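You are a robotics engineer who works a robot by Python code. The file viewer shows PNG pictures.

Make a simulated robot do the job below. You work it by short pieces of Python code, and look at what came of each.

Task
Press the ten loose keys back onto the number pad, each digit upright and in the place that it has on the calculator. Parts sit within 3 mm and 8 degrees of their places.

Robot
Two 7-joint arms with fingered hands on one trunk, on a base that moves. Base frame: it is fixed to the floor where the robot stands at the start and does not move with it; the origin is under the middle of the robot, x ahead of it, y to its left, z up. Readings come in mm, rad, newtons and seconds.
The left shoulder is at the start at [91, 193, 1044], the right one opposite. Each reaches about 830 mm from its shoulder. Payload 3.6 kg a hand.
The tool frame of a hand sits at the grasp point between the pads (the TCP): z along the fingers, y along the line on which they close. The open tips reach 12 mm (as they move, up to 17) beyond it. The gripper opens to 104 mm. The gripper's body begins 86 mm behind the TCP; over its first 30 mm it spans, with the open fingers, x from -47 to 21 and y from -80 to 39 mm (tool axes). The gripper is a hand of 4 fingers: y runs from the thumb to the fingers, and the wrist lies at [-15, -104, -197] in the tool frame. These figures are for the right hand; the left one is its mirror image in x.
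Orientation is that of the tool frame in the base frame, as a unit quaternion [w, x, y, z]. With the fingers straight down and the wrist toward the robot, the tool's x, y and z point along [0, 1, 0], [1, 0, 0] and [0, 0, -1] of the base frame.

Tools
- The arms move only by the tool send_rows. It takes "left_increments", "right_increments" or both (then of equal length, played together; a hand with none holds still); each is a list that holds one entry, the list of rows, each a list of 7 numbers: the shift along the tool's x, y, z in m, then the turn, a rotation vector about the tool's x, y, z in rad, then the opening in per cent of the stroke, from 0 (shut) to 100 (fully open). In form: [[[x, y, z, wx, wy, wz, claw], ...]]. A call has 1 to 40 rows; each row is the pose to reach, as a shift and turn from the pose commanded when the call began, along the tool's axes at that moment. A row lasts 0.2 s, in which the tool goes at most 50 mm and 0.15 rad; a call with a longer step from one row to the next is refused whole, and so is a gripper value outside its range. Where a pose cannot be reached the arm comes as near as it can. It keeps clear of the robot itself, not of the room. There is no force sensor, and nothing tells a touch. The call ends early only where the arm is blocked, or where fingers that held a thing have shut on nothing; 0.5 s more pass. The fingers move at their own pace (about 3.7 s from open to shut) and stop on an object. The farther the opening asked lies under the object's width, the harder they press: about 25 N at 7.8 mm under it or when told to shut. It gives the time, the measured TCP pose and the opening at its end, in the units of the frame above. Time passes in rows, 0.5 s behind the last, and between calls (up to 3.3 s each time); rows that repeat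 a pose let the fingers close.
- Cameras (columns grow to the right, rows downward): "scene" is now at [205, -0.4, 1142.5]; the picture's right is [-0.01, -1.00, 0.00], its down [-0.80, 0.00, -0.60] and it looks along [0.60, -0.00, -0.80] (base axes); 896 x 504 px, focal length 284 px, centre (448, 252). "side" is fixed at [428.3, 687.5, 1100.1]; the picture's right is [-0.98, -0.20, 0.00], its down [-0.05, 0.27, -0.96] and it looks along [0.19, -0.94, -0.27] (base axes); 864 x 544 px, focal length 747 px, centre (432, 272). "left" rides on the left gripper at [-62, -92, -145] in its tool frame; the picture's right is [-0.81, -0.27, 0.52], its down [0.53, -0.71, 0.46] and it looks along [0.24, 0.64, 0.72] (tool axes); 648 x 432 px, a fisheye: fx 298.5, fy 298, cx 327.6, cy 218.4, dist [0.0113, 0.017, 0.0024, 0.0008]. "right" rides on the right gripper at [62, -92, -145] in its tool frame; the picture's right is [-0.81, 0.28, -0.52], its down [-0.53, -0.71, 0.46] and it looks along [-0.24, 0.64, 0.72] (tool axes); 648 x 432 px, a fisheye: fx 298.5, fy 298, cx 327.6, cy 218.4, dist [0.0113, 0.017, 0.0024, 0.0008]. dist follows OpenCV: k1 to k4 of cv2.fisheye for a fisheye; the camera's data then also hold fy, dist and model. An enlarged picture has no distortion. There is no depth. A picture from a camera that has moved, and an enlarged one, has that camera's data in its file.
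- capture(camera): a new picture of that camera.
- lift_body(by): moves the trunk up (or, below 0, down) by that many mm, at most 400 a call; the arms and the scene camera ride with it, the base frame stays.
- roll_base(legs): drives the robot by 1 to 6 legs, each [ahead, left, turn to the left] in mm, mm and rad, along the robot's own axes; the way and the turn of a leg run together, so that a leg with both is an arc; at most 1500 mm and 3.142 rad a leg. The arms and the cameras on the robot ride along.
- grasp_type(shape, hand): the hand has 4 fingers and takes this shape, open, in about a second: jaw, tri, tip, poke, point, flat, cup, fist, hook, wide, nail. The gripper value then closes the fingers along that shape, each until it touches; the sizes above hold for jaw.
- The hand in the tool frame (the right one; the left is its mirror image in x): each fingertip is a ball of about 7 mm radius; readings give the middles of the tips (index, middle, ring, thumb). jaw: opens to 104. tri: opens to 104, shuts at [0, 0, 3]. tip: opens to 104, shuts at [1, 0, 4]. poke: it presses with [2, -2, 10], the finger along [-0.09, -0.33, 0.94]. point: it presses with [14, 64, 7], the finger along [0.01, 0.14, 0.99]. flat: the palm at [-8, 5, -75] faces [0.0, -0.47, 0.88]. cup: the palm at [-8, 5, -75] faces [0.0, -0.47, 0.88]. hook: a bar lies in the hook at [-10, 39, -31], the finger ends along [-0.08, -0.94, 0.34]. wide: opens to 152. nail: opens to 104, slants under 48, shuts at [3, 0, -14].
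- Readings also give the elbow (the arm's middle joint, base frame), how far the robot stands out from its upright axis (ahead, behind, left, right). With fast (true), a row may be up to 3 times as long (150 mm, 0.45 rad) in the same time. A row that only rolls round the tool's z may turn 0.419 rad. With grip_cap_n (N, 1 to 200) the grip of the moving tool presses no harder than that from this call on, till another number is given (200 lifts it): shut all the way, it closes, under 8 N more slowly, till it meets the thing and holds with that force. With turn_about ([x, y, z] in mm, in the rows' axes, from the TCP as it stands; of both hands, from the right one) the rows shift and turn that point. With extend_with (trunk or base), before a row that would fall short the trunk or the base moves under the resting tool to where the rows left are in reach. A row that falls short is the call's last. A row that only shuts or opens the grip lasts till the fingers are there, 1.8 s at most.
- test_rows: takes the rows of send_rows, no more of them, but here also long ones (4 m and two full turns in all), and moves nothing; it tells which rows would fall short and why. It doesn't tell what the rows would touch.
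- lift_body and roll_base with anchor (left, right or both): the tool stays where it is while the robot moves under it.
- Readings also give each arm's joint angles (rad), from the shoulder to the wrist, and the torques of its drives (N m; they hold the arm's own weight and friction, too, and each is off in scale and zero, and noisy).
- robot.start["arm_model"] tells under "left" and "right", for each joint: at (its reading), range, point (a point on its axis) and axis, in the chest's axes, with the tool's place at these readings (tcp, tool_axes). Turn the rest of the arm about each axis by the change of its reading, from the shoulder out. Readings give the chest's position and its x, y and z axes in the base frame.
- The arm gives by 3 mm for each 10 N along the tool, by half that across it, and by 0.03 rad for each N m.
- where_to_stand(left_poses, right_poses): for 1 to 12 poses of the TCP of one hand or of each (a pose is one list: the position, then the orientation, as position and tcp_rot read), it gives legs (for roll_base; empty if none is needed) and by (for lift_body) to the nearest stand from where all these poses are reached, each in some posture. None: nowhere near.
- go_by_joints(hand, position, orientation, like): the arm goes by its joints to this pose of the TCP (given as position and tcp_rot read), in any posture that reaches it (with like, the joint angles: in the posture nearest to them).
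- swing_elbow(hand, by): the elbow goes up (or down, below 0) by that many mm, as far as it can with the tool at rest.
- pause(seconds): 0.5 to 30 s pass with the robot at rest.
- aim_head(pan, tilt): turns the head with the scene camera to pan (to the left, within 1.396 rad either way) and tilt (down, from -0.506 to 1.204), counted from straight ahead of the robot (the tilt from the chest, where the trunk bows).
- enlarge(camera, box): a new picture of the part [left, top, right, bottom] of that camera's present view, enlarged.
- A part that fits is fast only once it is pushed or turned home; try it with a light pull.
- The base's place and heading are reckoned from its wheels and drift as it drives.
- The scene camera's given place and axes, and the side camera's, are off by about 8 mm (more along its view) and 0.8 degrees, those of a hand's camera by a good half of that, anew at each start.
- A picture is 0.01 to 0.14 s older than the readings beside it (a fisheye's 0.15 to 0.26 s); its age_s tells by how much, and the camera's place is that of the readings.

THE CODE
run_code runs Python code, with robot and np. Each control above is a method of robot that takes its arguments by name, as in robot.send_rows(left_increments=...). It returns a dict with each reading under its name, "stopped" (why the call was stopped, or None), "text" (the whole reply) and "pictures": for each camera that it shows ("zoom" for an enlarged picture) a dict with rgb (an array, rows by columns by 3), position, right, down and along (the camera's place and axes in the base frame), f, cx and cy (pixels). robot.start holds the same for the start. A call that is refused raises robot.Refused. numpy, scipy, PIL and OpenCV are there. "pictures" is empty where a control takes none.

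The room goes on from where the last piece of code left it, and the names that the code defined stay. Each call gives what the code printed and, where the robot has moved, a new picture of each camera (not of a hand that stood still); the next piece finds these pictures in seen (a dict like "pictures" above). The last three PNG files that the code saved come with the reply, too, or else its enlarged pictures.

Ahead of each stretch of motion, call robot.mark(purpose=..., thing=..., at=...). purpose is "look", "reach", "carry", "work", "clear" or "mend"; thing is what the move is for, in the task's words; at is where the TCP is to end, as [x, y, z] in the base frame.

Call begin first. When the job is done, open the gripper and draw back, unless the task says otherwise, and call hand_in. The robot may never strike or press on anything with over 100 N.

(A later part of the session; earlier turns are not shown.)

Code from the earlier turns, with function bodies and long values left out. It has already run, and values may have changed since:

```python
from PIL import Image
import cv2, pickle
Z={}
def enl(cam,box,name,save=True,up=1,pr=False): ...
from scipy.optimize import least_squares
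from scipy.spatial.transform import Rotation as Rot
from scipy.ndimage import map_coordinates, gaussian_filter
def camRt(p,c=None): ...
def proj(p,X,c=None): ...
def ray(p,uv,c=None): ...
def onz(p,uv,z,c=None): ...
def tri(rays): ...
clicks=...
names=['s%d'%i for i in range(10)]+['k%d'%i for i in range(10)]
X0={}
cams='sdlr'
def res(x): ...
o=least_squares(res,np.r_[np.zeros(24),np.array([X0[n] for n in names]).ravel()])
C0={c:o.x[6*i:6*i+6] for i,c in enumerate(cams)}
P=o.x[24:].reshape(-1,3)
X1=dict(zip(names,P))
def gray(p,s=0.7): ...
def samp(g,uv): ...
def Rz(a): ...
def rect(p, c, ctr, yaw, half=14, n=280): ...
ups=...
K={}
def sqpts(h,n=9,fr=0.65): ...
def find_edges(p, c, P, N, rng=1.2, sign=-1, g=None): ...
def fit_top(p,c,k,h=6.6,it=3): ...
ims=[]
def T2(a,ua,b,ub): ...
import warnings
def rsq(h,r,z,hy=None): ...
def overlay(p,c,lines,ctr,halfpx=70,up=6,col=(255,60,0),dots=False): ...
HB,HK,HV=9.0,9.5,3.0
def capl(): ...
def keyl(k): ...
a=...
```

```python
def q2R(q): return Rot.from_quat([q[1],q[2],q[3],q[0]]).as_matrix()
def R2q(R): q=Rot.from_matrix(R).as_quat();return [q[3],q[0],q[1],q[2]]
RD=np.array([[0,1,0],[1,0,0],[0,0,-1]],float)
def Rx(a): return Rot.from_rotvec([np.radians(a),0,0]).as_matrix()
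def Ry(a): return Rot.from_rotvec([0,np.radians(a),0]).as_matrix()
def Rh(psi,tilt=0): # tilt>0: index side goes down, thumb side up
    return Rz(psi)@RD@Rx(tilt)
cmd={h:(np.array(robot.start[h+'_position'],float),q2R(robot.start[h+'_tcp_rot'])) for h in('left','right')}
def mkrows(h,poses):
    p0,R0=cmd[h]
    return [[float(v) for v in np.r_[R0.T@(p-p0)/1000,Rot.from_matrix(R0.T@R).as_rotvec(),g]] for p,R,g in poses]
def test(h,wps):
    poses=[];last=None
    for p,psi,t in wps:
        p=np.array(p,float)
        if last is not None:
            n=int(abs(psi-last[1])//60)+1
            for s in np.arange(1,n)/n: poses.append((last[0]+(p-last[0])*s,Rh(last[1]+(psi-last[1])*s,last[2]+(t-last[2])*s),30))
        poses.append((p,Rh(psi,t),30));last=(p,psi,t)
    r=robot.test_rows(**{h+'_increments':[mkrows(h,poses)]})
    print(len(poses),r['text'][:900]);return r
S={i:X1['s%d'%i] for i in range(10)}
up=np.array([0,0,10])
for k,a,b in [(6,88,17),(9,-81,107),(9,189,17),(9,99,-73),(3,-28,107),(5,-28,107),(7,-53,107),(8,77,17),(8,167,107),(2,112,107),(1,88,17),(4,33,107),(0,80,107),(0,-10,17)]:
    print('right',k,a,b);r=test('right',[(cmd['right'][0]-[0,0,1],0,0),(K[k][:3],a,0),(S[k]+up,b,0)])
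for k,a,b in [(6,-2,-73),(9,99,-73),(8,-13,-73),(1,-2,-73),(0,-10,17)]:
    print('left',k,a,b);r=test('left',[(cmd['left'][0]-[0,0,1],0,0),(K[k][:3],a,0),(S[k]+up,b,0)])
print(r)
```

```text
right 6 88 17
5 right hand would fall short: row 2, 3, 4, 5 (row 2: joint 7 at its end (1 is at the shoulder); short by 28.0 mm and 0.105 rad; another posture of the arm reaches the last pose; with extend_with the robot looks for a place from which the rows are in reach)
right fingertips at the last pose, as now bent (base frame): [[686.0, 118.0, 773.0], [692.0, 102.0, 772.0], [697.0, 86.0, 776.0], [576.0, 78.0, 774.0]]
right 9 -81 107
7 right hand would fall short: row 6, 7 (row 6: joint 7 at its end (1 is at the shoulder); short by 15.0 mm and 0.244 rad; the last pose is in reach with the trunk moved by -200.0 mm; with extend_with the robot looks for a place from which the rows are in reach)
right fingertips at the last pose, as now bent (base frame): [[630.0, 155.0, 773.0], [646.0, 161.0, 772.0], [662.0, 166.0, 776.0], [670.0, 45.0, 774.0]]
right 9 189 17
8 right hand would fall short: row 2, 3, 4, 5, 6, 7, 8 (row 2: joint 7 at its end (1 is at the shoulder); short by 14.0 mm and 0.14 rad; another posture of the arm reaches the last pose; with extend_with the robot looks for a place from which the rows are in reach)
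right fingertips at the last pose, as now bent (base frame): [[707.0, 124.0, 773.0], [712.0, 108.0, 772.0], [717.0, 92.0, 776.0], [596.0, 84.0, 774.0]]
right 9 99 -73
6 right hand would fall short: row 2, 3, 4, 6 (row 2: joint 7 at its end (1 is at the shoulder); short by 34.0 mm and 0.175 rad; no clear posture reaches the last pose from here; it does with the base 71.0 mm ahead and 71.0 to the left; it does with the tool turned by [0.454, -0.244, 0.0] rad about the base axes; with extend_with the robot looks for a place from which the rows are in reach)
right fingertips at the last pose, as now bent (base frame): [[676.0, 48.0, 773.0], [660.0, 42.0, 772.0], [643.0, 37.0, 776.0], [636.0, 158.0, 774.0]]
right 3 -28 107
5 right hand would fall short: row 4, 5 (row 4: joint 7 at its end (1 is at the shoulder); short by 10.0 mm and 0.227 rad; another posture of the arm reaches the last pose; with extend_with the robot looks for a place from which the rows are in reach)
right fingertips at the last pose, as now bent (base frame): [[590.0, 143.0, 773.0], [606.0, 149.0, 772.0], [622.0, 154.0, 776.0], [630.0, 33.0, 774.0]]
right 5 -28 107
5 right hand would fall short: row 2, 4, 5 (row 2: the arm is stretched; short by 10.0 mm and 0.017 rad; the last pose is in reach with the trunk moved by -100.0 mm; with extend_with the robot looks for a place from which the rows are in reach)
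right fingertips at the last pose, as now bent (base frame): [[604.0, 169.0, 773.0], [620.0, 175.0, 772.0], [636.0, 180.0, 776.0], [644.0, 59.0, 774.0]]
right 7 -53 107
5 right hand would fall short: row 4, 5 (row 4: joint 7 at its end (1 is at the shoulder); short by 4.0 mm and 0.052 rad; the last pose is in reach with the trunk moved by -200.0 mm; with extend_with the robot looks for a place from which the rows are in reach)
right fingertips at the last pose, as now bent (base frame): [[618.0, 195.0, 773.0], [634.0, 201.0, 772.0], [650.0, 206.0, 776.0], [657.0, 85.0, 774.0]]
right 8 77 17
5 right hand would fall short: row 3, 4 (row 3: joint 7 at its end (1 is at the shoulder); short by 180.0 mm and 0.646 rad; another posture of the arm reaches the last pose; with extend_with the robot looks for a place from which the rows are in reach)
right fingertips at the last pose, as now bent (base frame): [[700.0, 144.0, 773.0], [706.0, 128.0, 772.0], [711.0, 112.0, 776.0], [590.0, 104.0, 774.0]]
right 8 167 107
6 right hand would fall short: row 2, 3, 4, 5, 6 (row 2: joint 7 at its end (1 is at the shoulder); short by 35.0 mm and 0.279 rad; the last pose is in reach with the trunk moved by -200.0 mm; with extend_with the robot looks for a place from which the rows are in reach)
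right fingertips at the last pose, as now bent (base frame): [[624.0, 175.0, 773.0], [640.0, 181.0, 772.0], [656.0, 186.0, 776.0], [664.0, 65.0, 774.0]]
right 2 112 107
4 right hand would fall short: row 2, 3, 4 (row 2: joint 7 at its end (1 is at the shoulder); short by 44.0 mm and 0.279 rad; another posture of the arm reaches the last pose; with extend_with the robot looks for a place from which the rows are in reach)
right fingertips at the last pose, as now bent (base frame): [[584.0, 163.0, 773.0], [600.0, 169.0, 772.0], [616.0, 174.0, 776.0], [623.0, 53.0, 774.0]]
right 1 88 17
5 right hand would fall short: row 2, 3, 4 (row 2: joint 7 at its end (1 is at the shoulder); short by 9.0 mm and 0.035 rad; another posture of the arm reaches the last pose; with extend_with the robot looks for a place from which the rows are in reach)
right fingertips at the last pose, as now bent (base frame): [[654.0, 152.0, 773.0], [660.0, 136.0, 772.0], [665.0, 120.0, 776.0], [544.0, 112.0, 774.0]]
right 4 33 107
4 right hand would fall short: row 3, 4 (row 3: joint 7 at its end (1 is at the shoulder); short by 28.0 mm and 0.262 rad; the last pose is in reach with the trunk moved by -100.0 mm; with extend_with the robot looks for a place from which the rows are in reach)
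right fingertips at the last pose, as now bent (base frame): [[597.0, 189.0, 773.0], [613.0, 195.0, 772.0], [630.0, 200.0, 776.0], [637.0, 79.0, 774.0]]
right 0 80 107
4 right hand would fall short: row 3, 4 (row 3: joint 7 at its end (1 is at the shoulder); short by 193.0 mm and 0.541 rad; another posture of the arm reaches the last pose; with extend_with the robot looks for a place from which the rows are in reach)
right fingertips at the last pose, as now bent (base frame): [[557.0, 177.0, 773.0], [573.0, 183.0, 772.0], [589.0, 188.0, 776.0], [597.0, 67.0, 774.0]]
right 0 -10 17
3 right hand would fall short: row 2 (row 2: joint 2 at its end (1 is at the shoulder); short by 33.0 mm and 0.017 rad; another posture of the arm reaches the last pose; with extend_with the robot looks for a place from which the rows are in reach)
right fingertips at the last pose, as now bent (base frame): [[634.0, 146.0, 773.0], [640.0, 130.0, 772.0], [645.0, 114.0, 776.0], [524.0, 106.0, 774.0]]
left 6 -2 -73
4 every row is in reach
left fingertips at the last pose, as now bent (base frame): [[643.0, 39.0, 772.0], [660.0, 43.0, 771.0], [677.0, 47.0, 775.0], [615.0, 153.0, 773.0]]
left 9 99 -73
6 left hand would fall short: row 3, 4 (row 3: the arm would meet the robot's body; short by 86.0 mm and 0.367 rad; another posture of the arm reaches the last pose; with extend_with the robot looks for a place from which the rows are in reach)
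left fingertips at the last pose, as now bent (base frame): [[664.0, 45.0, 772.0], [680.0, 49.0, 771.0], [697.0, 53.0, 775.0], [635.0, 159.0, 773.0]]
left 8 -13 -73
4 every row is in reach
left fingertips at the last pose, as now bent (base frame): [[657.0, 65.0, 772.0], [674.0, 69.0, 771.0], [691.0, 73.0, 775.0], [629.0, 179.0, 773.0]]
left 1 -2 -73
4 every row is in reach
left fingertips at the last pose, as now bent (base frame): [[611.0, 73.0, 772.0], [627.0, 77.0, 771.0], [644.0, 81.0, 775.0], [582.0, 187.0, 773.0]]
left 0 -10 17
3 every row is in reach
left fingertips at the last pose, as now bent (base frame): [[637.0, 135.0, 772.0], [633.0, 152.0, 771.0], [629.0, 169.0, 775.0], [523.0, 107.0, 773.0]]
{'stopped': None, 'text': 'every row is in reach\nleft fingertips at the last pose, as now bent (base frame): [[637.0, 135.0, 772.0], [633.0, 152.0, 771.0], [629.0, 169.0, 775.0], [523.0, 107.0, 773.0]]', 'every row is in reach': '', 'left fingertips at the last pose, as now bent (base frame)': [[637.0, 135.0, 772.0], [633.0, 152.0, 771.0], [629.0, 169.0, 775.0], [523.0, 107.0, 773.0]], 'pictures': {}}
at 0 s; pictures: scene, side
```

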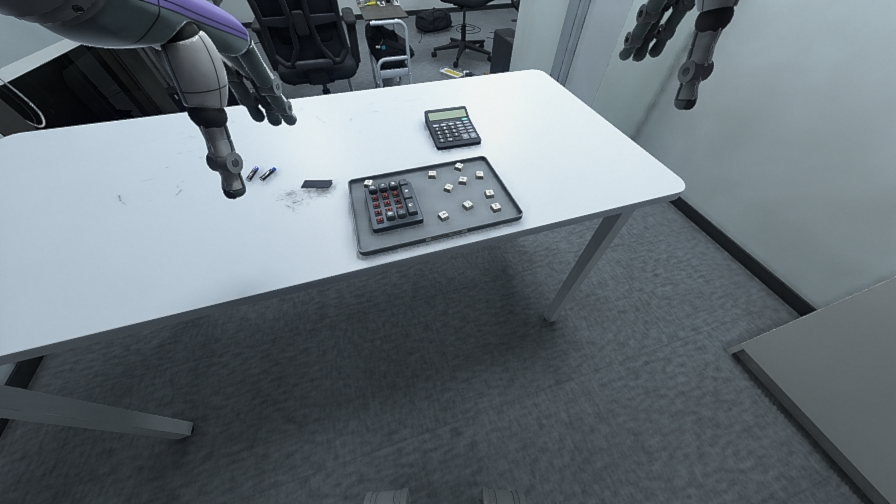

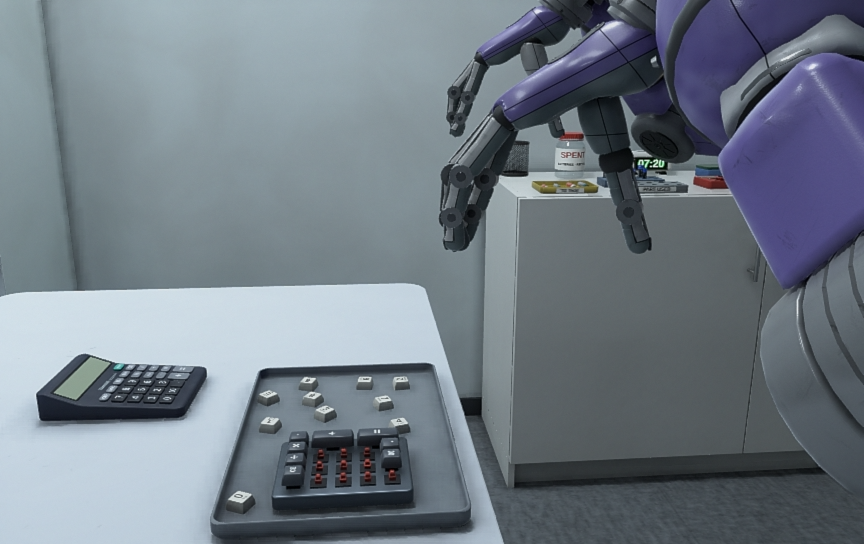

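```python
AM=robot.start['arm_model']
CP=np.array(robot.start['chest position'],float);CA=np.array(robot.start['chest axes'],float).T
def rodr(a,t):
    Kx=np.array([[0,-a[2],a[1]],[a[2],0,-a[0]],[-a[1],a[0],0]]);return np.eye(3)+np.sin(t)*Kx+(1-np.cos(t))*Kx@Kx
for h in AM:
    for k in('at','range','point','axis','tcp','tool_axes'): AM[h][k]=np.array(AM[h][k],float)
    AM[h]['axis']/=np.linalg.norm(AM[h]['axis'],axis=1)[:,None]
def fk(h,q,cp=CP,ca=CA):
    m=AM[h];R=ca.copy();t=cp.copy();pts=[];axs=[]
    for i in range(7):
        pts.append(R@m['point'][i]+t);axs.append(R@m['axis'][i])
        Ri=rodr(m['axis'][i],q[i]-m['at'][i]);t=t+R@(m['point'][i]-Ri@m['point'][i]);R=R@Ri
    return R@m['tcp']+t,R@m['tool_axes'].T,np.array(pts),np.array(axs)
def jac(p,pts,axs): return np.vstack([np.cross(axs,p-pts).T,axs.T*200])
def ik(h,p,R,q,cp=CP,ca=CA,it=40):
    lo,hi=AM[h]['range'].T;q=np.array(q,float)
    for i in range(it):
        pp,RR,pts,axs=fk(h,q,cp,ca);e=np.r_[p-pp,Rot.from_matrix(R@RR.T).as_rotvec()*200]
        J=jac(pp,pts,axs);Jp=J.T@np.linalg.inv(J@J.T+25*np.eye(6))
        g=np.maximum(0,.35-(q-lo))-np.maximum(0,.35-(hi-q))
        dq=Jp@e+(np.eye(7)-Jp@J)@g*(.5 if i<it-5 else 0)
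        q=np.clip(q+dq*min(1,.3/np.abs(dq).max()),lo+.02,hi-.02)
        if np.abs(dq).max()<1e-3:break
    return q,np.linalg.norm(e)
for h in('left','right'):
    print(h,fk(h,AM[h]['at'])[0])
qL=AM['left']['at'];qR=AM['right']['at']
for h,q0,nm in[('right',qR,'now'),('right',qL,'flip'),('left',qL,'now'),('left',qR,'flip')]:
    for pn,p in [('pad',S[6]+up),('k9',K[9][:3]),('k7',K[7][:3]),('k5',K[5][:3])]:
        q=q0
        for s in np.linspace(0,1,6): q,e=ik(h,cmd[h][0]*(1-s)+p*s,Rh(0),q)
        out=[];qq=q
        for sg in(-1,1):
            q=qq;a=0;ql=q
            while abs(a)<260:
                ql=q;q,e2=ik(h,p,Rh(a+sg*8),q)
                if e2>1.5:break
                a+=sg*8
            out.append((a,ql))
        print(h,nm,pn,round(e,1),qq,out)
```

```text
left [452.68 175.2  990.35]
right [ 523.82 -214.1  1031.27]
right now pad 0.0 [ 2.02  0.05 -1.55  1.26 -2.36  1.33 -1.84] [(-48, array([ 2.04, -0.33, -1.57,  0.68, -2.33,  1.67, -1.3 ])), (48, array([ 2.18,  0.17, -1.8 ,  1.21, -1.67,  0.72, -2.86]))]
right now k9 0.1 [ 1.93  0.51 -1.47  1.44 -2.34  1.15 -2.08] [(-88, array([ 2.06, -0.22, -1.81,  0.27, -1.98,  1.68, -1.09])), (32, array([ 2.14,  0.56, -1.8 ,  1.34, -1.76,  0.68, -2.81]))]
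right now k7 0.1 [ 1.94  0.46 -1.51  1.56 -2.4   1.25 -1.92] [(-96, array([ 2.09, -0.31, -2.05,  0.29, -1.66,  1.77, -0.88])), (40, array([ 2.18,  0.53, -1.86,  1.46, -1.77,  0.66, -2.78]))]
right now k5 0.0 [ 1.99  0.02 -1.43  0.56 -2.19  0.93 -2.45] [(-16, array([ 2.01, -0.12, -1.46,  0.36, -2.27,  1.01, -2.19])), (16, array([ 2.03,  0.05, -1.58,  0.53, -1.8 ,  0.79, -2.86]))]
right flip pad 0.0 [ 2.02  0.05 -1.55  1.26  0.78 -1.32  1.3 ] [(-48, array([ 2.04, -0.33, -1.57,  0.68,  0.82, -1.67,  1.84])), (96, array([ 2.02, -0.14, -1.32,  0.37,  1.87, -1.29, -1.29]))]
right flip k9 0.1 [ 1.93  0.51 -1.47  1.44  0.8  -1.15  1.06] [(-88, array([ 2.06, -0.22, -1.81,  0.27,  1.16, -1.68,  2.05])), (88, array([ 1.97,  0.23, -1.28,  0.47,  1.9 , -1.34, -1.41]))]
right flip k7 0.1 [ 1.94  0.46 -1.51  1.56  0.74 -1.25  1.22] [(-96, array([ 2.09, -0.31, -2.05,  0.29,  1.48, -1.77,  2.26])), (104, array([ 1.97,  0.18, -1.35,  0.57,  1.95, -1.42, -1.52]))]
right flip k5 0.0 [ 1.99  0.02 -1.43  0.56  0.95 -0.93  0.69] [(-16, array([ 2.01, -0.12, -1.46,  0.36,  0.87, -1.01,  0.95])), (24, array([ 1.97,  0.02, -1.28,  0.43,  1.25, -0.84, -0.04]))]
left now pad 0.0 [ 2.01  0.6  -1.54  1.65  0.82 -1.22  1.18] [(-112, array([ 2.03,  0.2 , -1.38,  0.44,  2.  , -1.6 , -1.73])), (112, array([ 2.15, -0.24, -2.23,  0.25,  1.75, -1.85,  2.38]))]
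left now k9 0.0 [ 2.01 -0.03 -1.59  1.01  0.82 -1.17  1.2 ] [(-72, array([ 1.96, -0.09, -1.31,  0.48,  1.7 , -1.03, -0.86])), (32, array([ 2.  , -0.3 , -1.58,  0.6 ,  0.78, -1.41,  1.56]))]
left now k7 0.1 [ 2.    0.2  -1.6   1.38  0.77 -1.26  1.33] [(-96, array([ 1.97,  0.04, -1.37,  0.57,  1.91, -1.26, -1.28])), (64, array([ 2.04, -0.3 , -1.69,  0.6 ,  0.97, -1.7 ,  2.03]))]
left now k5 14.3 [ 2.01 -0.32 -1.56  0.05  1.17 -0.83  0.53] [(0, array([ 2.01, -0.32, -1.56,  0.05,  1.17, -0.83,  0.53])), (0, array([ 2.01, -0.32, -1.56,  0.05,  1.17, -0.83,  0.53]))]
left flip pad 0.0 [ 2.01  0.6  -1.54  1.65 -2.32  1.22 -1.97] [(-40, array([ 2.26,  0.66, -1.9 ,  1.51, -1.64,  0.65, -2.91])), (112, array([ 2.13, -0.26, -2.23,  0.21, -1.39,  1.86, -0.78]))]
left flip k9 0.0 [ 2.01 -0.03 -1.59  1.01 -2.32  1.17 -1.94] [(-40, array([ 2.11,  0.08, -1.78,  0.98, -1.71,  0.72, -2.83])), (32, array([ 2.  , -0.3 , -1.58,  0.6 , -2.37,  1.41, -1.58]))]
left flip k7 0.1 [ 2.    0.2  -1.6   1.38 -2.37  1.26 -1.82] [(-48, array([ 2.19,  0.29, -1.9 ,  1.28, -1.62,  0.62, -2.91])), (64, array([ 2.04, -0.3 , -1.69,  0.6 , -2.17,  1.7 , -1.11]))]
left flip k5 14.2 [ 2.01 -0.32 -1.56  0.05 -1.97  0.83 -2.61] [(0, array([ 2.01, -0.32, -1.56,  0.05, -1.97,  0.83, -2.61])), (0, array([ 2.01, -0.32, -1.56,  0.05, -1.97,  0.83, -2.61]))]
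at 0 s; pictures: none, as the robot has not moved
```

```python
PH=17.2
plan={1:-1,0:-1,6:-1,3:1,2:0,9:1,8:-1,5:1,4:0,7:1}   # hand heading at the pad = PH+90*n
def psis(k):
    b=PH+90*plan[k];a=K[k][3]+90*plan[k];a=(a+180)%360-180;return a,b
tl={1:-8,0:-8,6:-8,3:8,2:8,9:8,8:-8,5:8,4:8,7:8}
print((Rh(0,8)@np.array([0,15,0])))
def test(h,wps,pr=False):
    poses=[];last=None
    for p,psi,t in wps:
        p=np.array(p,float)
        if last is not None:
            n=int(abs(psi-last[1])//70)+1
            for s in np.arange(1,n)/n: poses.append((last[0]+(p-last[0])*s,Rh(last[1]+(psi-last[1])*s,last[2]+(t-last[2])*s),30))
        poses.append((p,Rh(psi,t),30));last=(p,psi,t)
    r=robot.test_rows(**{h+'_increments':[mkrows(h,poses)]})
    return len(poses),r['text'].split('\n')[0][:150]
import time;t0=time.time()
for dx,dy in[(60,-60),(60,-120),(100,-60),(100,-120),(100,-180),(140,-120)]:
    off=np.array([dx,dy,0]);print('==',dx,dy)
    for k in plan:
        a,b=psis(k)
        n,t=test('left',[(cmd['left'][0]-[0,0,1],0,0),(K[k][:3]-off,a,tl[k]),(S[k]+up-off,b,tl[k])])
        if 'every' not in t: print(k,round(a),round(b),n,t)
print(time.time()-t0)
```

```text
[14.85  0.   -2.09]
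== 60 -60
0 -100 -73 4 left hand would fall short: row 3 (row 3: the arm is stretched; short by 12.0 mm and 0.07 rad; another posture of the arm reaches the last pose; with 
== 60 -120
0 -100 -73 4 left hand would fall short: row 3 (row 3: the arm is stretched; short by 25.0 mm and 0.14 rad; another posture of the arm reaches the last pose; with 
== 100 -60
== 100 -120
== 100 -180
0 -100 -73 4 left hand would fall short: row 3 (row 3: the arm is stretched; short by 17.0 mm and 0.087 rad; another posture of the arm reaches the last pose; with
== 140 -120
4.299273729324341
at 0 s; pictures: scene, side
```

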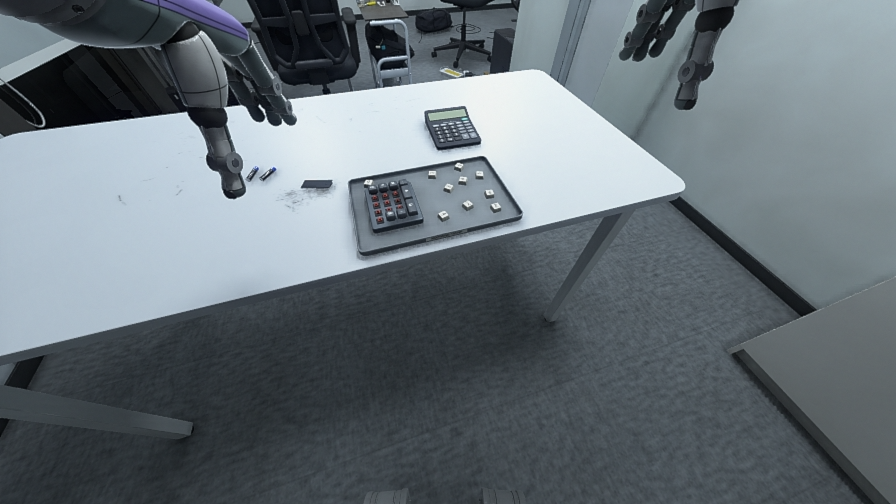

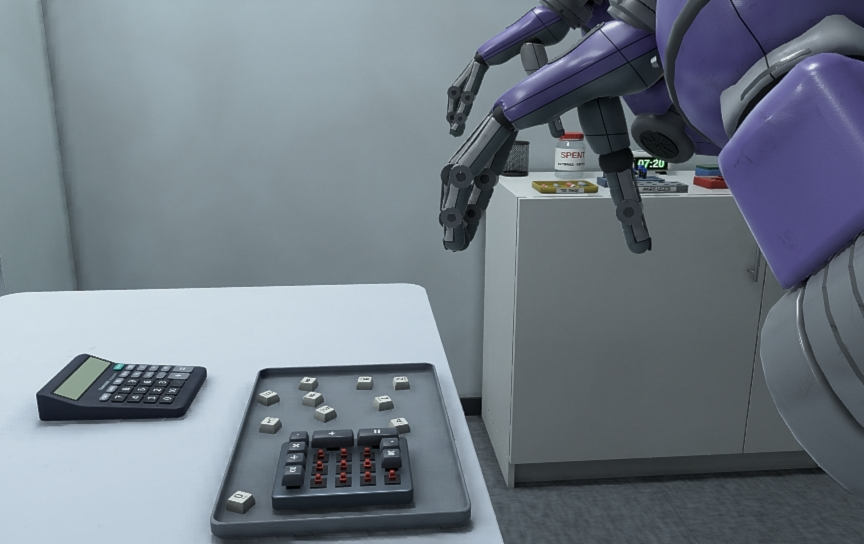

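```python
from scipy import ndimage as ndi
def padW(u,v,z): # pad axes from stem 5: u toward the top row, v to the left
    return np.r_[(X1['s5']+Rz(PH)@np.array([u,v,0]))[:2],z]
LG0={'CE':(42.1,21.05),'div':(42.1,0),'x':(42.1,-21.05),'-':(42.1,-42.1),'+':(10.5,-42.1),'=':(-31.6,-42.1),'00':(-42.1,0),'.':(-44,-21.05)}
LG={n:padW(u,v,771.5) for n,(u,v) in LG0.items()}
def inimg(p,X,c,m=3):
    uv=proj(p,X,c);H,Wd=p['rgb'].shape[:2]
    return np.all((uv[:,0]>m)&(uv[:,0]<Wd-m)&(uv[:,1]>m)&(uv[:,1]<H-m))
def legend(p,c,X,half=5.6):
    cs=np.array([[a,b,0] for a in(-4.5,4.5) for b in(-5.2,5.2)])@Rz(PH).T+X
    if not inimg(p,cs,c): return None
    n=112;g=rect(p,c,X,PH,half,n).astype(float).mean(2)
    bg=np.percentile(g,50);hi=np.percentile(g,99.8)
    if hi-bg<45: return None
    w=np.clip((g-bg-(hi-bg)*.4)/((hi-bg)*.3),0,1)
    a=(np.arange(n)+.5)/n*2*half-half
    u=(w.sum(0)@a)/w.sum();v=(w.sum(1)@a)/w.sum()
    Y=X+Rz(PH)@np.array([-v,-u,0])
    edge=w[0].sum()+w[-1].sum()+w[:,0].sum()+w[:,-1].sum()
    return proj(p,Y,c)[0],w.sum()*(2*half/n)**2,edge,Y
for it in range(2):
  for n in LG:
    rs=[];ar=[]
    for im in['s_pad','d_pad','l_pad','r_pad']:
        o=legend(Z[im],C0[im[0]],LG[n])
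        if o: rs.append(ray(Z[im],o[0],C0[im[0]]));ar.append(o[1:3])
    LG[n],e=tri(rs)
    if it: print(n,LG[n],np.array(e),np.array(ar).ravel())
# tray rim near key 0, and pad edge
a=[overlay(Z[im],C0[im[0]],[np.array([padW(u,v,z) for u,v in [(-20,66),(111,66),(111,-20)]]) for z in(741.9,753)],K[0][:3],220,2) for im in['s_pad','d_zero','r_pad','l_pad']]
Image.fromarray(np.vstack([np.hstack(a[:2]),np.hstack(a[2:])])).save('ov.png')
print((K[0][:3]-X1['s5'])@Rz(PH))
```

```text
CE [661.06 148.03 771.51] [0.3  0.34 0.15 0.46] [15.54  0.   16.33  0.   18.09  0.   20.01  0.  ]
div [667.67 128.05 771.57] [0.23 0.3  0.14 0.38] [ 9.62  0.   10.5   0.   11.4   0.   15.2   0.  ]
x [673.93 107.9  771.57] [0.19 0.26 0.14 0.35] [14.69  0.   16.01  0.   16.62  0.   18.68  0.  ]
- [680.41  87.81 771.44] [0.14 0.27 0.17 0.33] [1.86 0.   1.58 0.   2.19 0.   3.57 0.  ]
+ [649.89  78.5  771.47] [0.14 0.23 0.1  0.32] [12.24  0.   13.6   0.   13.46  0.   14.66  0.  ]
= [609.98  66.27 771.48] [0.15 0.17 0.07 0.3 ] [17.45  0.   19.18  0.   19.14  0.   20.9   0.  ]
00 [586.54 103.19 771.51] [0.19 0.23 0.04 0.37] [21.74  0.   22.67  0.   23.74  0.   26.43  0.  ]
. [591.02  82.56 771.53] [0.21 0.2  0.03 0.35] [1.47 0.   1.84 0.   1.66 0.   1.96 0.  ]
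[ 86.53  26.85 -14.06]
at 0 s; pictures: ov.png
```

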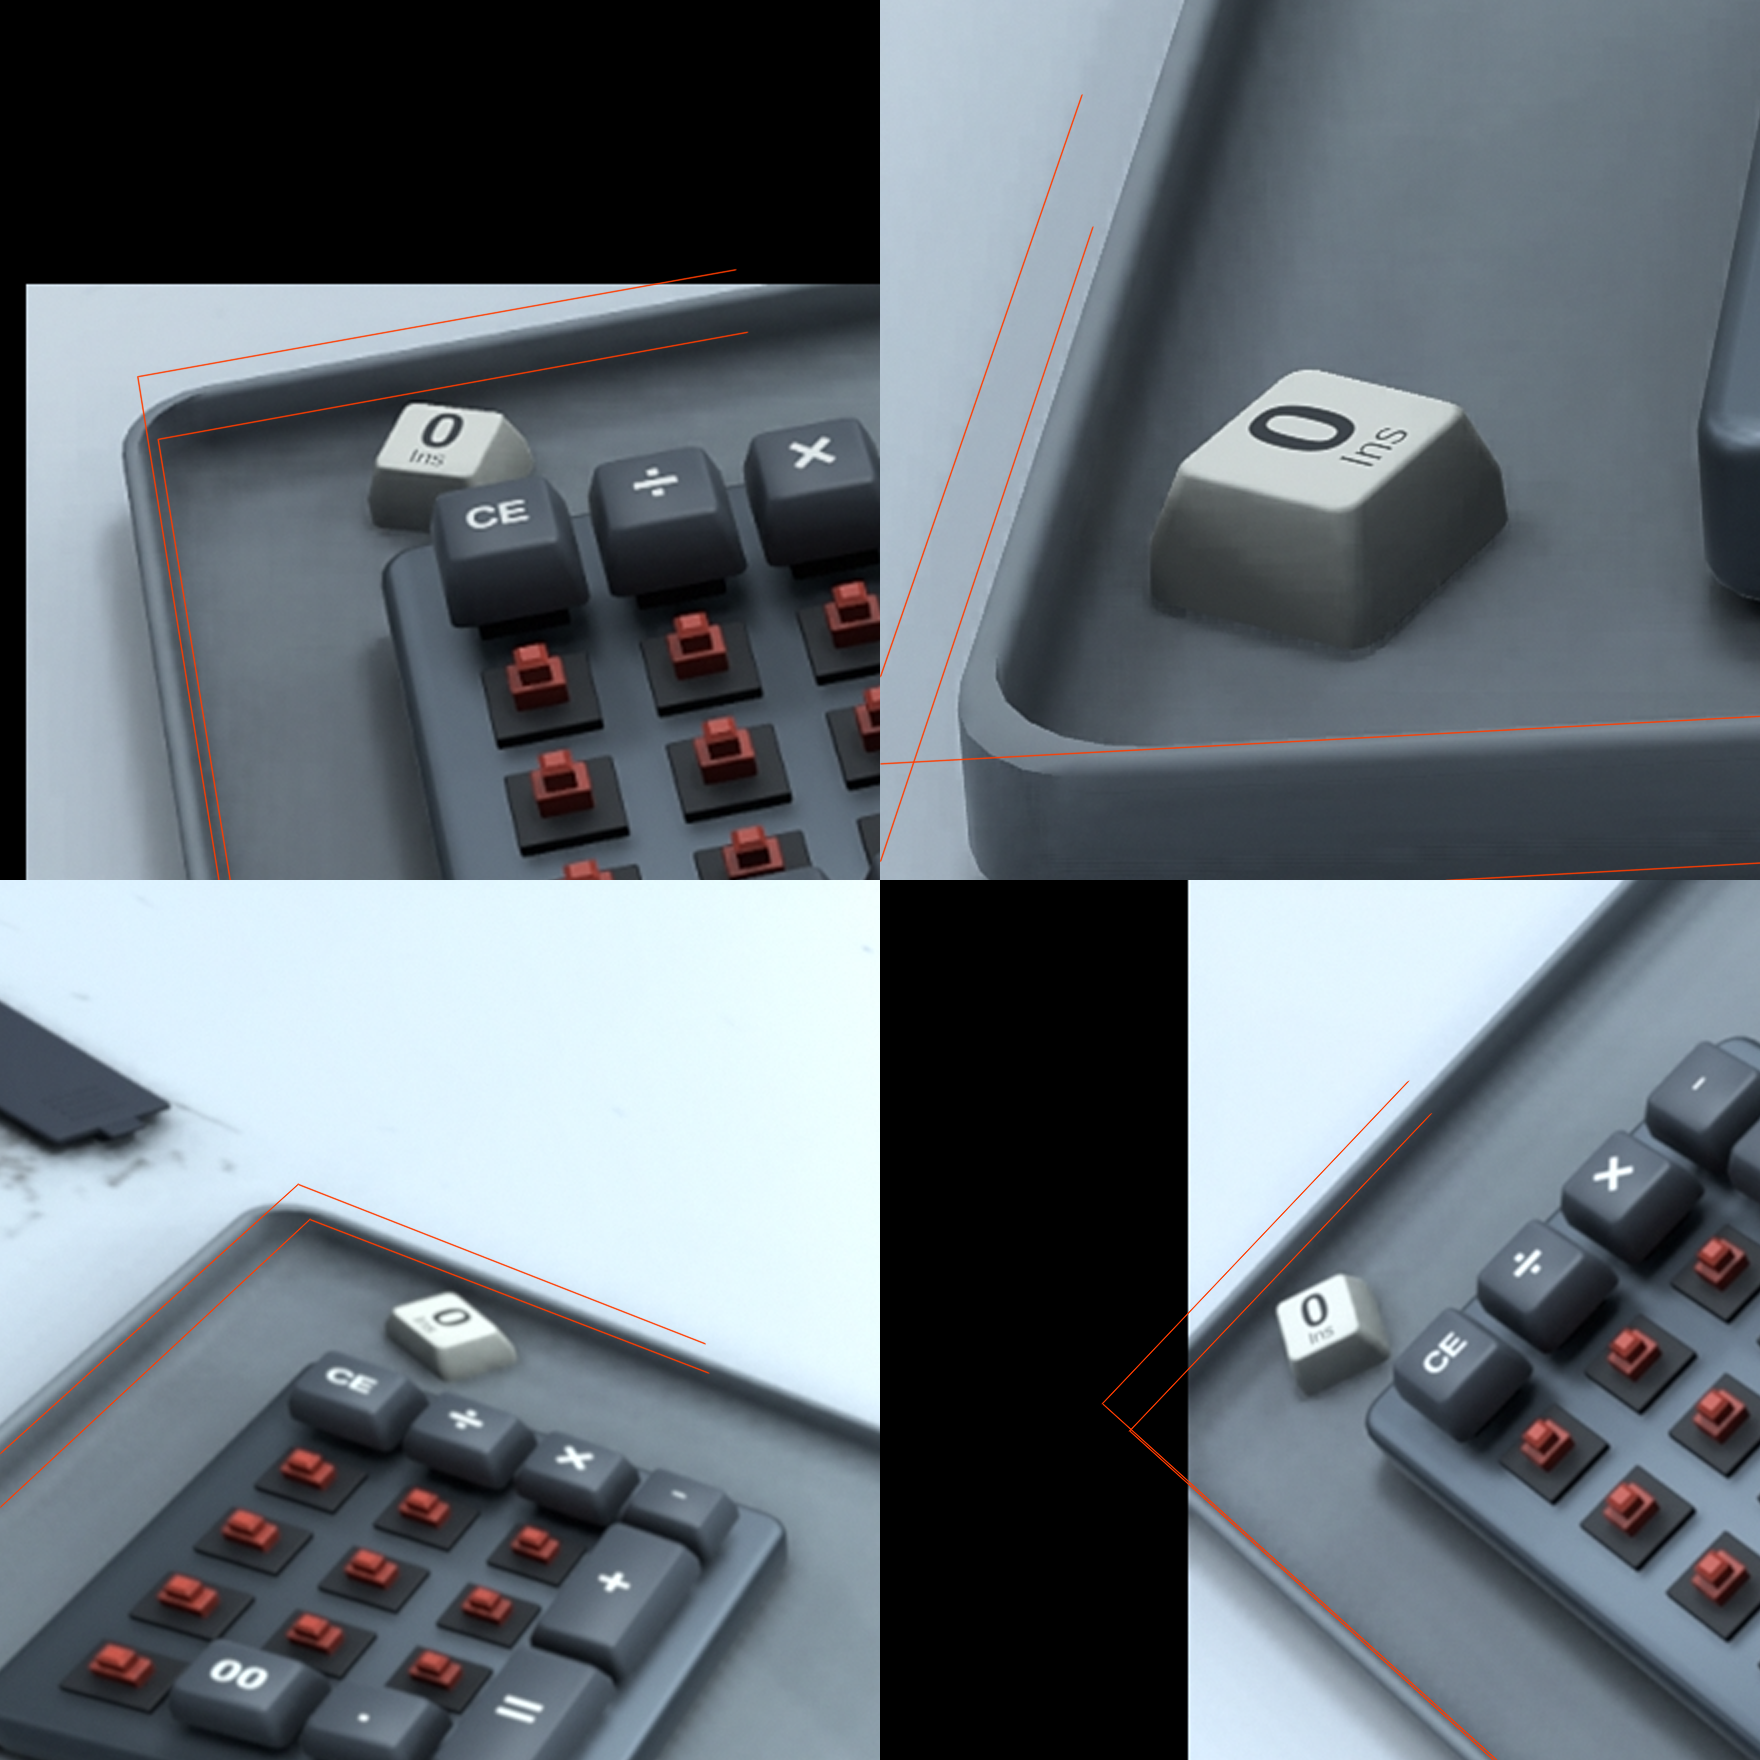

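```python
ST=robot.start
def upd(r,show=True):
    global ST
    ST={**ST,**{k:v for k,v in r.items() if k!='pictures'}}
    if show:
        print('t',r.get('t'),'stopped',r['stopped'],'pos',ST['left_position'],'gap',ST['left_finger_gap'],'tips',ST['left_fingertips'][0],ST['left_fingertips'][3],'chest',ST['chest position'])
    return r
robot.mark(purpose='reach',thing='key 1',at=[734,30,752])
r=upd(robot.roll_base(legs=[[105,-70,0]]));print(r['text'])
r=upd(robot.grasp_type(shape='tip',hand='left'));print(r['text'])
```

```text
t 1.6 stopped None pos [558.6, 103.8, 990.5] gap 103.9 tips [-6.5, 57.0, 3.4] [-0.5, -58.8, 2.6] chest [180.1, -70.5, 1056.1]
t: 1.6
left_position: [558.6, 103.8, 990.5]
left_tcp_rot: [0.0, 0.708, 0.706, -0.001]
left_finger_gap: 103.9
left_shape: jaw
left_fingertips: [[-6.5, 57.0, 3.4], [11.0, 58.9, 4.0], [28.3, 60.0, 0.2], [-0.5, -58.8, 2.6]]
left_joint angles: [1.953, 0.866, -0.688, 2.318, 1.246, -2.011, 1.133]
left_joint torques: [12.1, 1.04, 5.59, -1.71, -0.42, 0.43, 0.05]
left_elbow: [412.5, 347.9, 1014.2]
right_position: [628.0, -286.0, 1032.8]
right_tcp_rot: [0.0, 0.708, 0.707, -0.001]
right_finger_gap: 103.8
right_shape: jaw
right_fingertips: [[6.4, 58.0, 2.9], [-11.3, 59.7, 3.8], [-27.9, 58.5, -0.6], [-0.7, -59.2, 2.0]]
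right_joint angles: [2.049, 0.852, -0.714, 1.983, -1.962, 1.932, -2.302]
right_joint torques: [10.97, 1.31, 5.42, -0.44, -0.43, -0.58, 0.0]
right_elbow: [413.8, -486.6, 1035.6]
trunk travel left (down, up): [-272.0, 264.0]
robot x, y, heading: [105.4, -72.3, -0.003]
stands out: [600.0, 288.0, 493.0, 493.0]
chest position: [180.1, -70.5, 1056.1]
chest axes: [[0.8126, -0.0015, -0.5828], [0.002, 1.0, 0.0002], [0.5828, -0.0014, 0.8126]]
head pan, tilt: [-0.005, 0.922]
t 2.5 stopped None pos [558.5, 103.7, 990.8] gap 103.2 tips [0.2, 57.3, 2.5] [-0.5, -58.8, 2.6] chest [180.0, -70.6, 1056.1]
t: 2.5
left_position: [558.5, 103.7, 990.8]
left_tcp_rot: [0.0, 0.708, 0.706, -0.001]
left_finger_gap: 103.2
left_shape: tip
left_fingertips: [[0.2, 57.3, 2.5], [8.4, -2.6, -45.7], [25.0, -7.8, -49.8], [-0.5, -58.8, 2.6]]
left_joint angles: [1.953, 0.866, -0.688, 2.318, 1.246, -2.011, 1.134]
left_joint torques: [12.61, 0.53, 5.31, -2.14, -0.36, 0.48, 0.01]
left_elbow: [412.5, 347.9, 1014.2]
right_position: [627.9, -286.2, 1033.1]
right_tcp_rot: [0.0, 0.708, 0.707, -0.001]
right_finger_gap: 103.8
right_shape: jaw
right_fingertips: [[6.4, 58.0, 2.9], [-11.3, 59.7, 3.8], [-27.9, 58.5, -0.6], [-0.7, -59.2, 2.0]]
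right_joint angles: [2.047, 0.852, -0.714, 1.983, -1.962, 1.932, -2.302]
right_joint torques: [11.21, 1.3, 5.33, -0.27, -0.44, -0.53, 0.04]
right_elbow: [416.8, -486.3, 1035.4]
trunk travel left (down, up): [-272.0, 264.0]
robot x, y, heading: [105.9, -72.6, -0.003]
stands out: [599.0, 289.0, 493.0, 493.0]
chest position: [180.0, -70.6, 1056.1]
chest axes: [[0.8129, -0.0016, -0.5824], [0.002, 1.0, 0.0], [0.5824, -0.0012, 0.8129]]
head pan, tilt: [-0.005, 0.922]
at 2 s; pictures: scene, right, left, side
```

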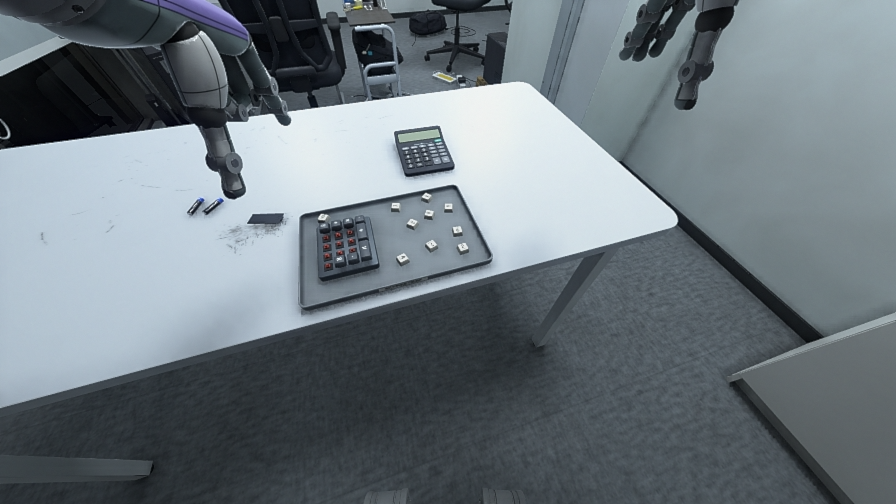

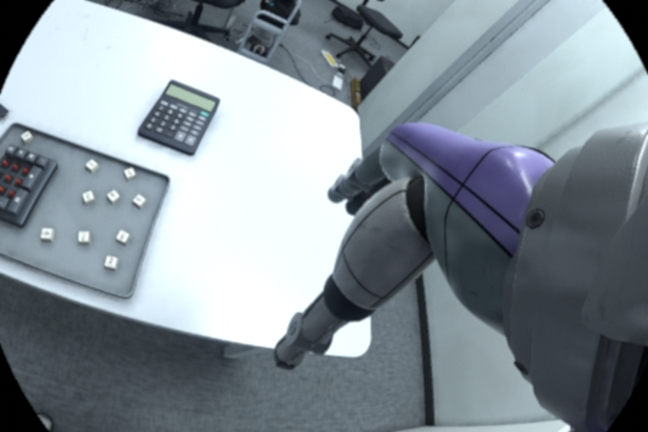

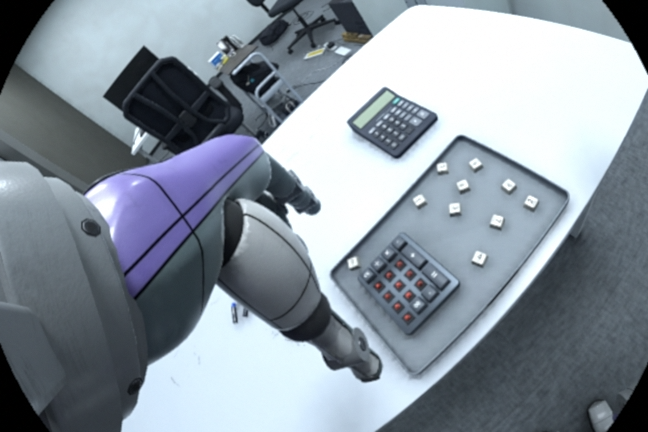

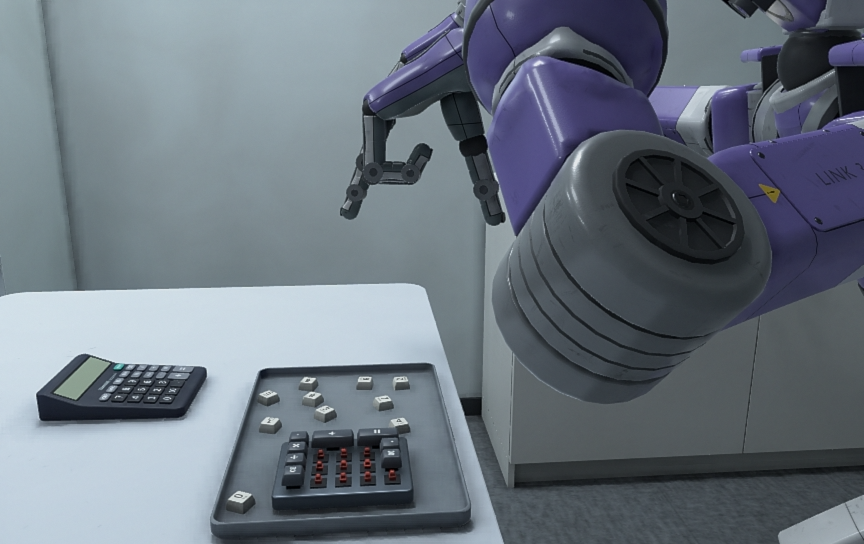

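```python
def fullproj(p,X,c=None):
    if p.get('model')!='fisheye': return proj(p,X,c)
    R,t=camRt(p,c);Y=(np.atleast_2d(X)-t)@R
    r=np.hypot(Y[:,0],Y[:,1]);th=np.arctan2(r,Y[:,2]);k=p['dist']
    td=th*(1+k[0]*th**2+k[1]*th**4+k[2]*th**6+k[3]*th**8)
    return np.stack([p['cx']+p['f']*td*Y[:,0]/r,p['cy']+p['fy']*td*Y[:,1]/r],1)
CN=dict(s='scene',d='side',l='left',r='right')
CC={k:v.copy() for k,v in C0.items()}
FULL={}
def full(c):
    key=(c,ST['t'])
    if key not in FULL: FULL[key]=robot.capture(camera=CN[c])['pictures'][CN[c]]
    return FULL[key]
def shot(c,X,size,name=None,up=1):
    p=full(c);X=np.array(X,float);u=fullproj(p,X,CC[c])[0];H,Wd=p['rgb'].shape[:2]
    d=np.linalg.norm(X-p['position']);hw=size/2*p['f']/d
    hh=hw*{'s':504/896,'d':544/864}.get(c,1)
    box=[max(0,u[0]-hw),max(0,u[1]-hh),min(Wd,u[0]+hw),min(H,u[1]+hh)]
    z=enl(CN[c],box,name or 'tmp',save=name is not None,up=up);z['cam']=c;z['t']=ST['t']
    return z
HT=7.32
def keyR(k): return Rz(k[3]) if len(k)==4 else Rot.from_rotvec(np.radians([k[4],k[5],0])).as_matrix()@Rz(k[3])
def coarse(p,c,keys,mx=7):
    g=gray(p);H,Wd=g.shape;R,t=camRt(p,c)
    T=np.zeros((H,Wd),np.float32);ctr=[]
    for k in keys.values():
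        if inimg(p,k[:3],c,-20):
            cv2.fillPoly(T,[(proj(p,rsq(HT,1.3,0)@keyR(k).T+k[:3],c)*16-8).astype(np.int32)],1,8,4);ctr.append(k[:3])
    for n,X in LG.items():
        if inimg(p,X,c,-20):
            q=(proj(p,LGP[n]+X,c)).astype(int);m=(q[:,0]>=0)&(q[:,0]<Wd)&(q[:,1]>=0)&(q[:,1]<H);T[q[m,1],q[m,0]]=1;ctr.append(X)
    if not ctr: return c
    X=np.mean(ctr,0);sc=p['f']/((X-t)@R[:,2])
    hp=lambda a:(gaussian_filter(a,.25*sc)-gaussian_filter(a,1.5*sc)).astype(np.float32)
    m=int(mx*sc);cc=cv2.matchTemplate(cv2.copyMakeBorder(hp(g),m,m,m,m,cv2.BORDER_CONSTANT,value=0),hp(T),cv2.TM_CCORR)
    j,i=np.unravel_index(cc.argmax(),cc.shape)
    c=np.array(c,float);c[:2]-=np.array([i-m,j-m])/sc
    return c
LGP={}
for n,X in LG.items():
    g=rect(Z['d_pad'],C0['d'],legend(Z['d_pad'],C0['d'],X)[3],PH,5.6,140).mean(2);j,i=np.nonzero(g>175)
    LGP[n]=np.stack([-((j+.5)*.08-5.6),-((i+.5)*.08-5.6),0*i],1)@Rz(PH).T
LGA={n:len(v)*.0064 for n,v in LGP.items()}
def observe(p,c,keys,rng=1.0):
    L={};E={}
    for n,X in LG.items():
        o=legend(p,c,X)
        if o and o[2]<.5 and .7*LGA[n]-.3<o[1]<1.45*LGA[n]+1.2 and np.linalg.norm(o[3]-X)<rng*1.3: L[n]=o[0]
    P,N=sqpts(HT)
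    for i,k in keys.items():
        R=keyR(k)
        if not inimg(p,k[:3],c,5): continue
        PW=P@R.T+k[:3];NW=N@R.T
        uv,st=find_edges(p,c,PW,NW,rng)
        ins=samp(gray(p),proj(p,PW-NW*.8,c))
        m=(st>2.5)&(ins>150)
        if m.sum()>=9: E[i]=(uv[m],P[m],N[m])
    return L,E
def edgeres(p,c,k,e,h=HT):
    uv,P,N=e;R=keyR(k);P=P+N*(h-HT)
    T=np.stack([-N[:,1],N[:,0],N[:,2]],1)
    a=proj(p,P@R.T+k[:3],c);b=proj(p,(P+T)@R.T+k[:3],c);d=b-a;d/=np.linalg.norm(d,axis=1)[:,None]
    return (uv-a)[:,0]*d[:,1]-(uv-a)[:,1]*d[:,0]
def register(ps,keys,c0=None,pr=True,sig=(2,2,2,5,5,5)):
    cam=ps[0]['cam'];c0=CC[cam] if c0 is None else c0
    c=coarse(ps[0],c0,keys);b=0
    for it,rng in enumerate([1.5,1.0,.7]):
        ob=[observe(p,c if it or p is ps[0] else coarse(p,c,keys,3),keys,rng) for p in ps]
        def r(x):
            out=[(x[:6]-c0)/np.array(sig),[x[6]/.4]]
            for p,(L,E) in zip(ps,ob):
                for n,uv in L.items(): out.append((proj(p,LG[n],x)[0]-uv)/.3)
                for i,e in E.items(): out.append((edgeres(p,x,keys[i],e)-x[6])/1.)
            return np.concatenate(out)
        o=least_squares(r,np.r_[c,b],loss='soft_l1',f_scale=.7);c=o.x[:6];b=o.x[6]
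    for p,q in zip(ps,ob): p['c']=c;p['ob']=q;p['bias']=b
    if pr: print(cam,'reg',c,'bias %.2f'%b,'rms %.2f'%np.std(o.fun[7:]),[(list(L),list(E)) for L,E in ob])
    return c
SH=[]
for nm in['s_pad','s_keys','s_tray','d_pad','d_keys','d_zero','l_pad','l_keys','r_pad','r_keys']: Z[nm]['cam']=nm[0];Z[nm]['t']=0
for g in [['s_tray','s_pad','s_keys'],['d_keys','d_pad','d_zero'],['l_keys','l_pad'],['r_keys','r_pad']]:
    register([Z[n] for n in g],K);SH.append([Z[n] for n in g])
KC=np.array([685,-40,751]);PC=padW(15,-10,770)
for c in 'slr':
    g=[shot(c,KC,240 if c=='s' else 170),shot(c,PC,210 if c=='s' else 130 if c=='l' else 90)]
    register(g,K);SH.append(g)
```

```text
s reg [-1.4  -2.51 -4.09  9.68  7.6  -5.03] bias 0.07 rms 0.21 [(['CE', 'div', 'x', '-', '+', '=', '00', '.'], [1, 5, 6, 8, 3, 9, 7, 2, 4, 0]), (['CE', 'div', 'x', '-', '+', '=', '00', '.'], [1, 3, 4, 0]), (['='], [1, 5, 6, 8, 3, 9, 7, 2, 4])]
d reg [-1.33 -1.76  6.41  9.95 -5.91 -4.28] bias -0.04 rms 0.42 [(['x', '-', '+', '=', '00', '.'], [1, 5, 6, 8, 3, 9, 7, 2, 4]), (['CE', 'div', 'x', '-', '+', '=', '00', '.'], [1, 4]), (['CE', 'div'], [0])]
l reg [-5.1   0.4   5.24 -7.41 -0.62  5.82] bias -0.02 rms 0.23 [(['+', '=', '.'], [1, 5, 6, 8, 3, 9, 7, 2, 4]), (['CE', 'div', 'x', '-', '+', '=', '00', '.'], [1, 3, 4, 0])]
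r reg [ 2.73  3.28  0.28  0.9   0.38 -3.06] bias -0.08 rms 0.12 [(['-', '+'], [1, 5, 6, 8, 3, 9, 7, 2, 4]), (['CE', 'div', 'x', '-', '+', '=', '00', '.'], [4, 0])]
s reg [-2.4  -2.74 -3.57 10.2   6.77 -6.88] bias 0.09 rms 0.33 [([], [1, 5, 6, 8, 3, 9, 7, 2, 4]), (['CE', 'div', 'x', '-', '+', '=', '00', '.'], [1, 0])]
l reg [-6.15  1.57  4.79 -9.21  1.43  4.85] bias -0.07 rms 0.40 [([], [1, 5, 6, 8, 3, 9, 7, 2, 4]), (['CE', 'div', 'x', '-', '+', '=', '00', '.'], [0])]
r reg [ 3.62  2.32  0.34  1.55 -2.08 -3.66] bias -0.10 rms 0.55 [([], [1, 5, 6, 8, 3, 9, 7, 2]), (['CE', 'div', 'x', '+', '=', '.'], [0])]
at 2 s; pictures: 104_zoom.png, 106_zoom.png, 107_zoom.png
```

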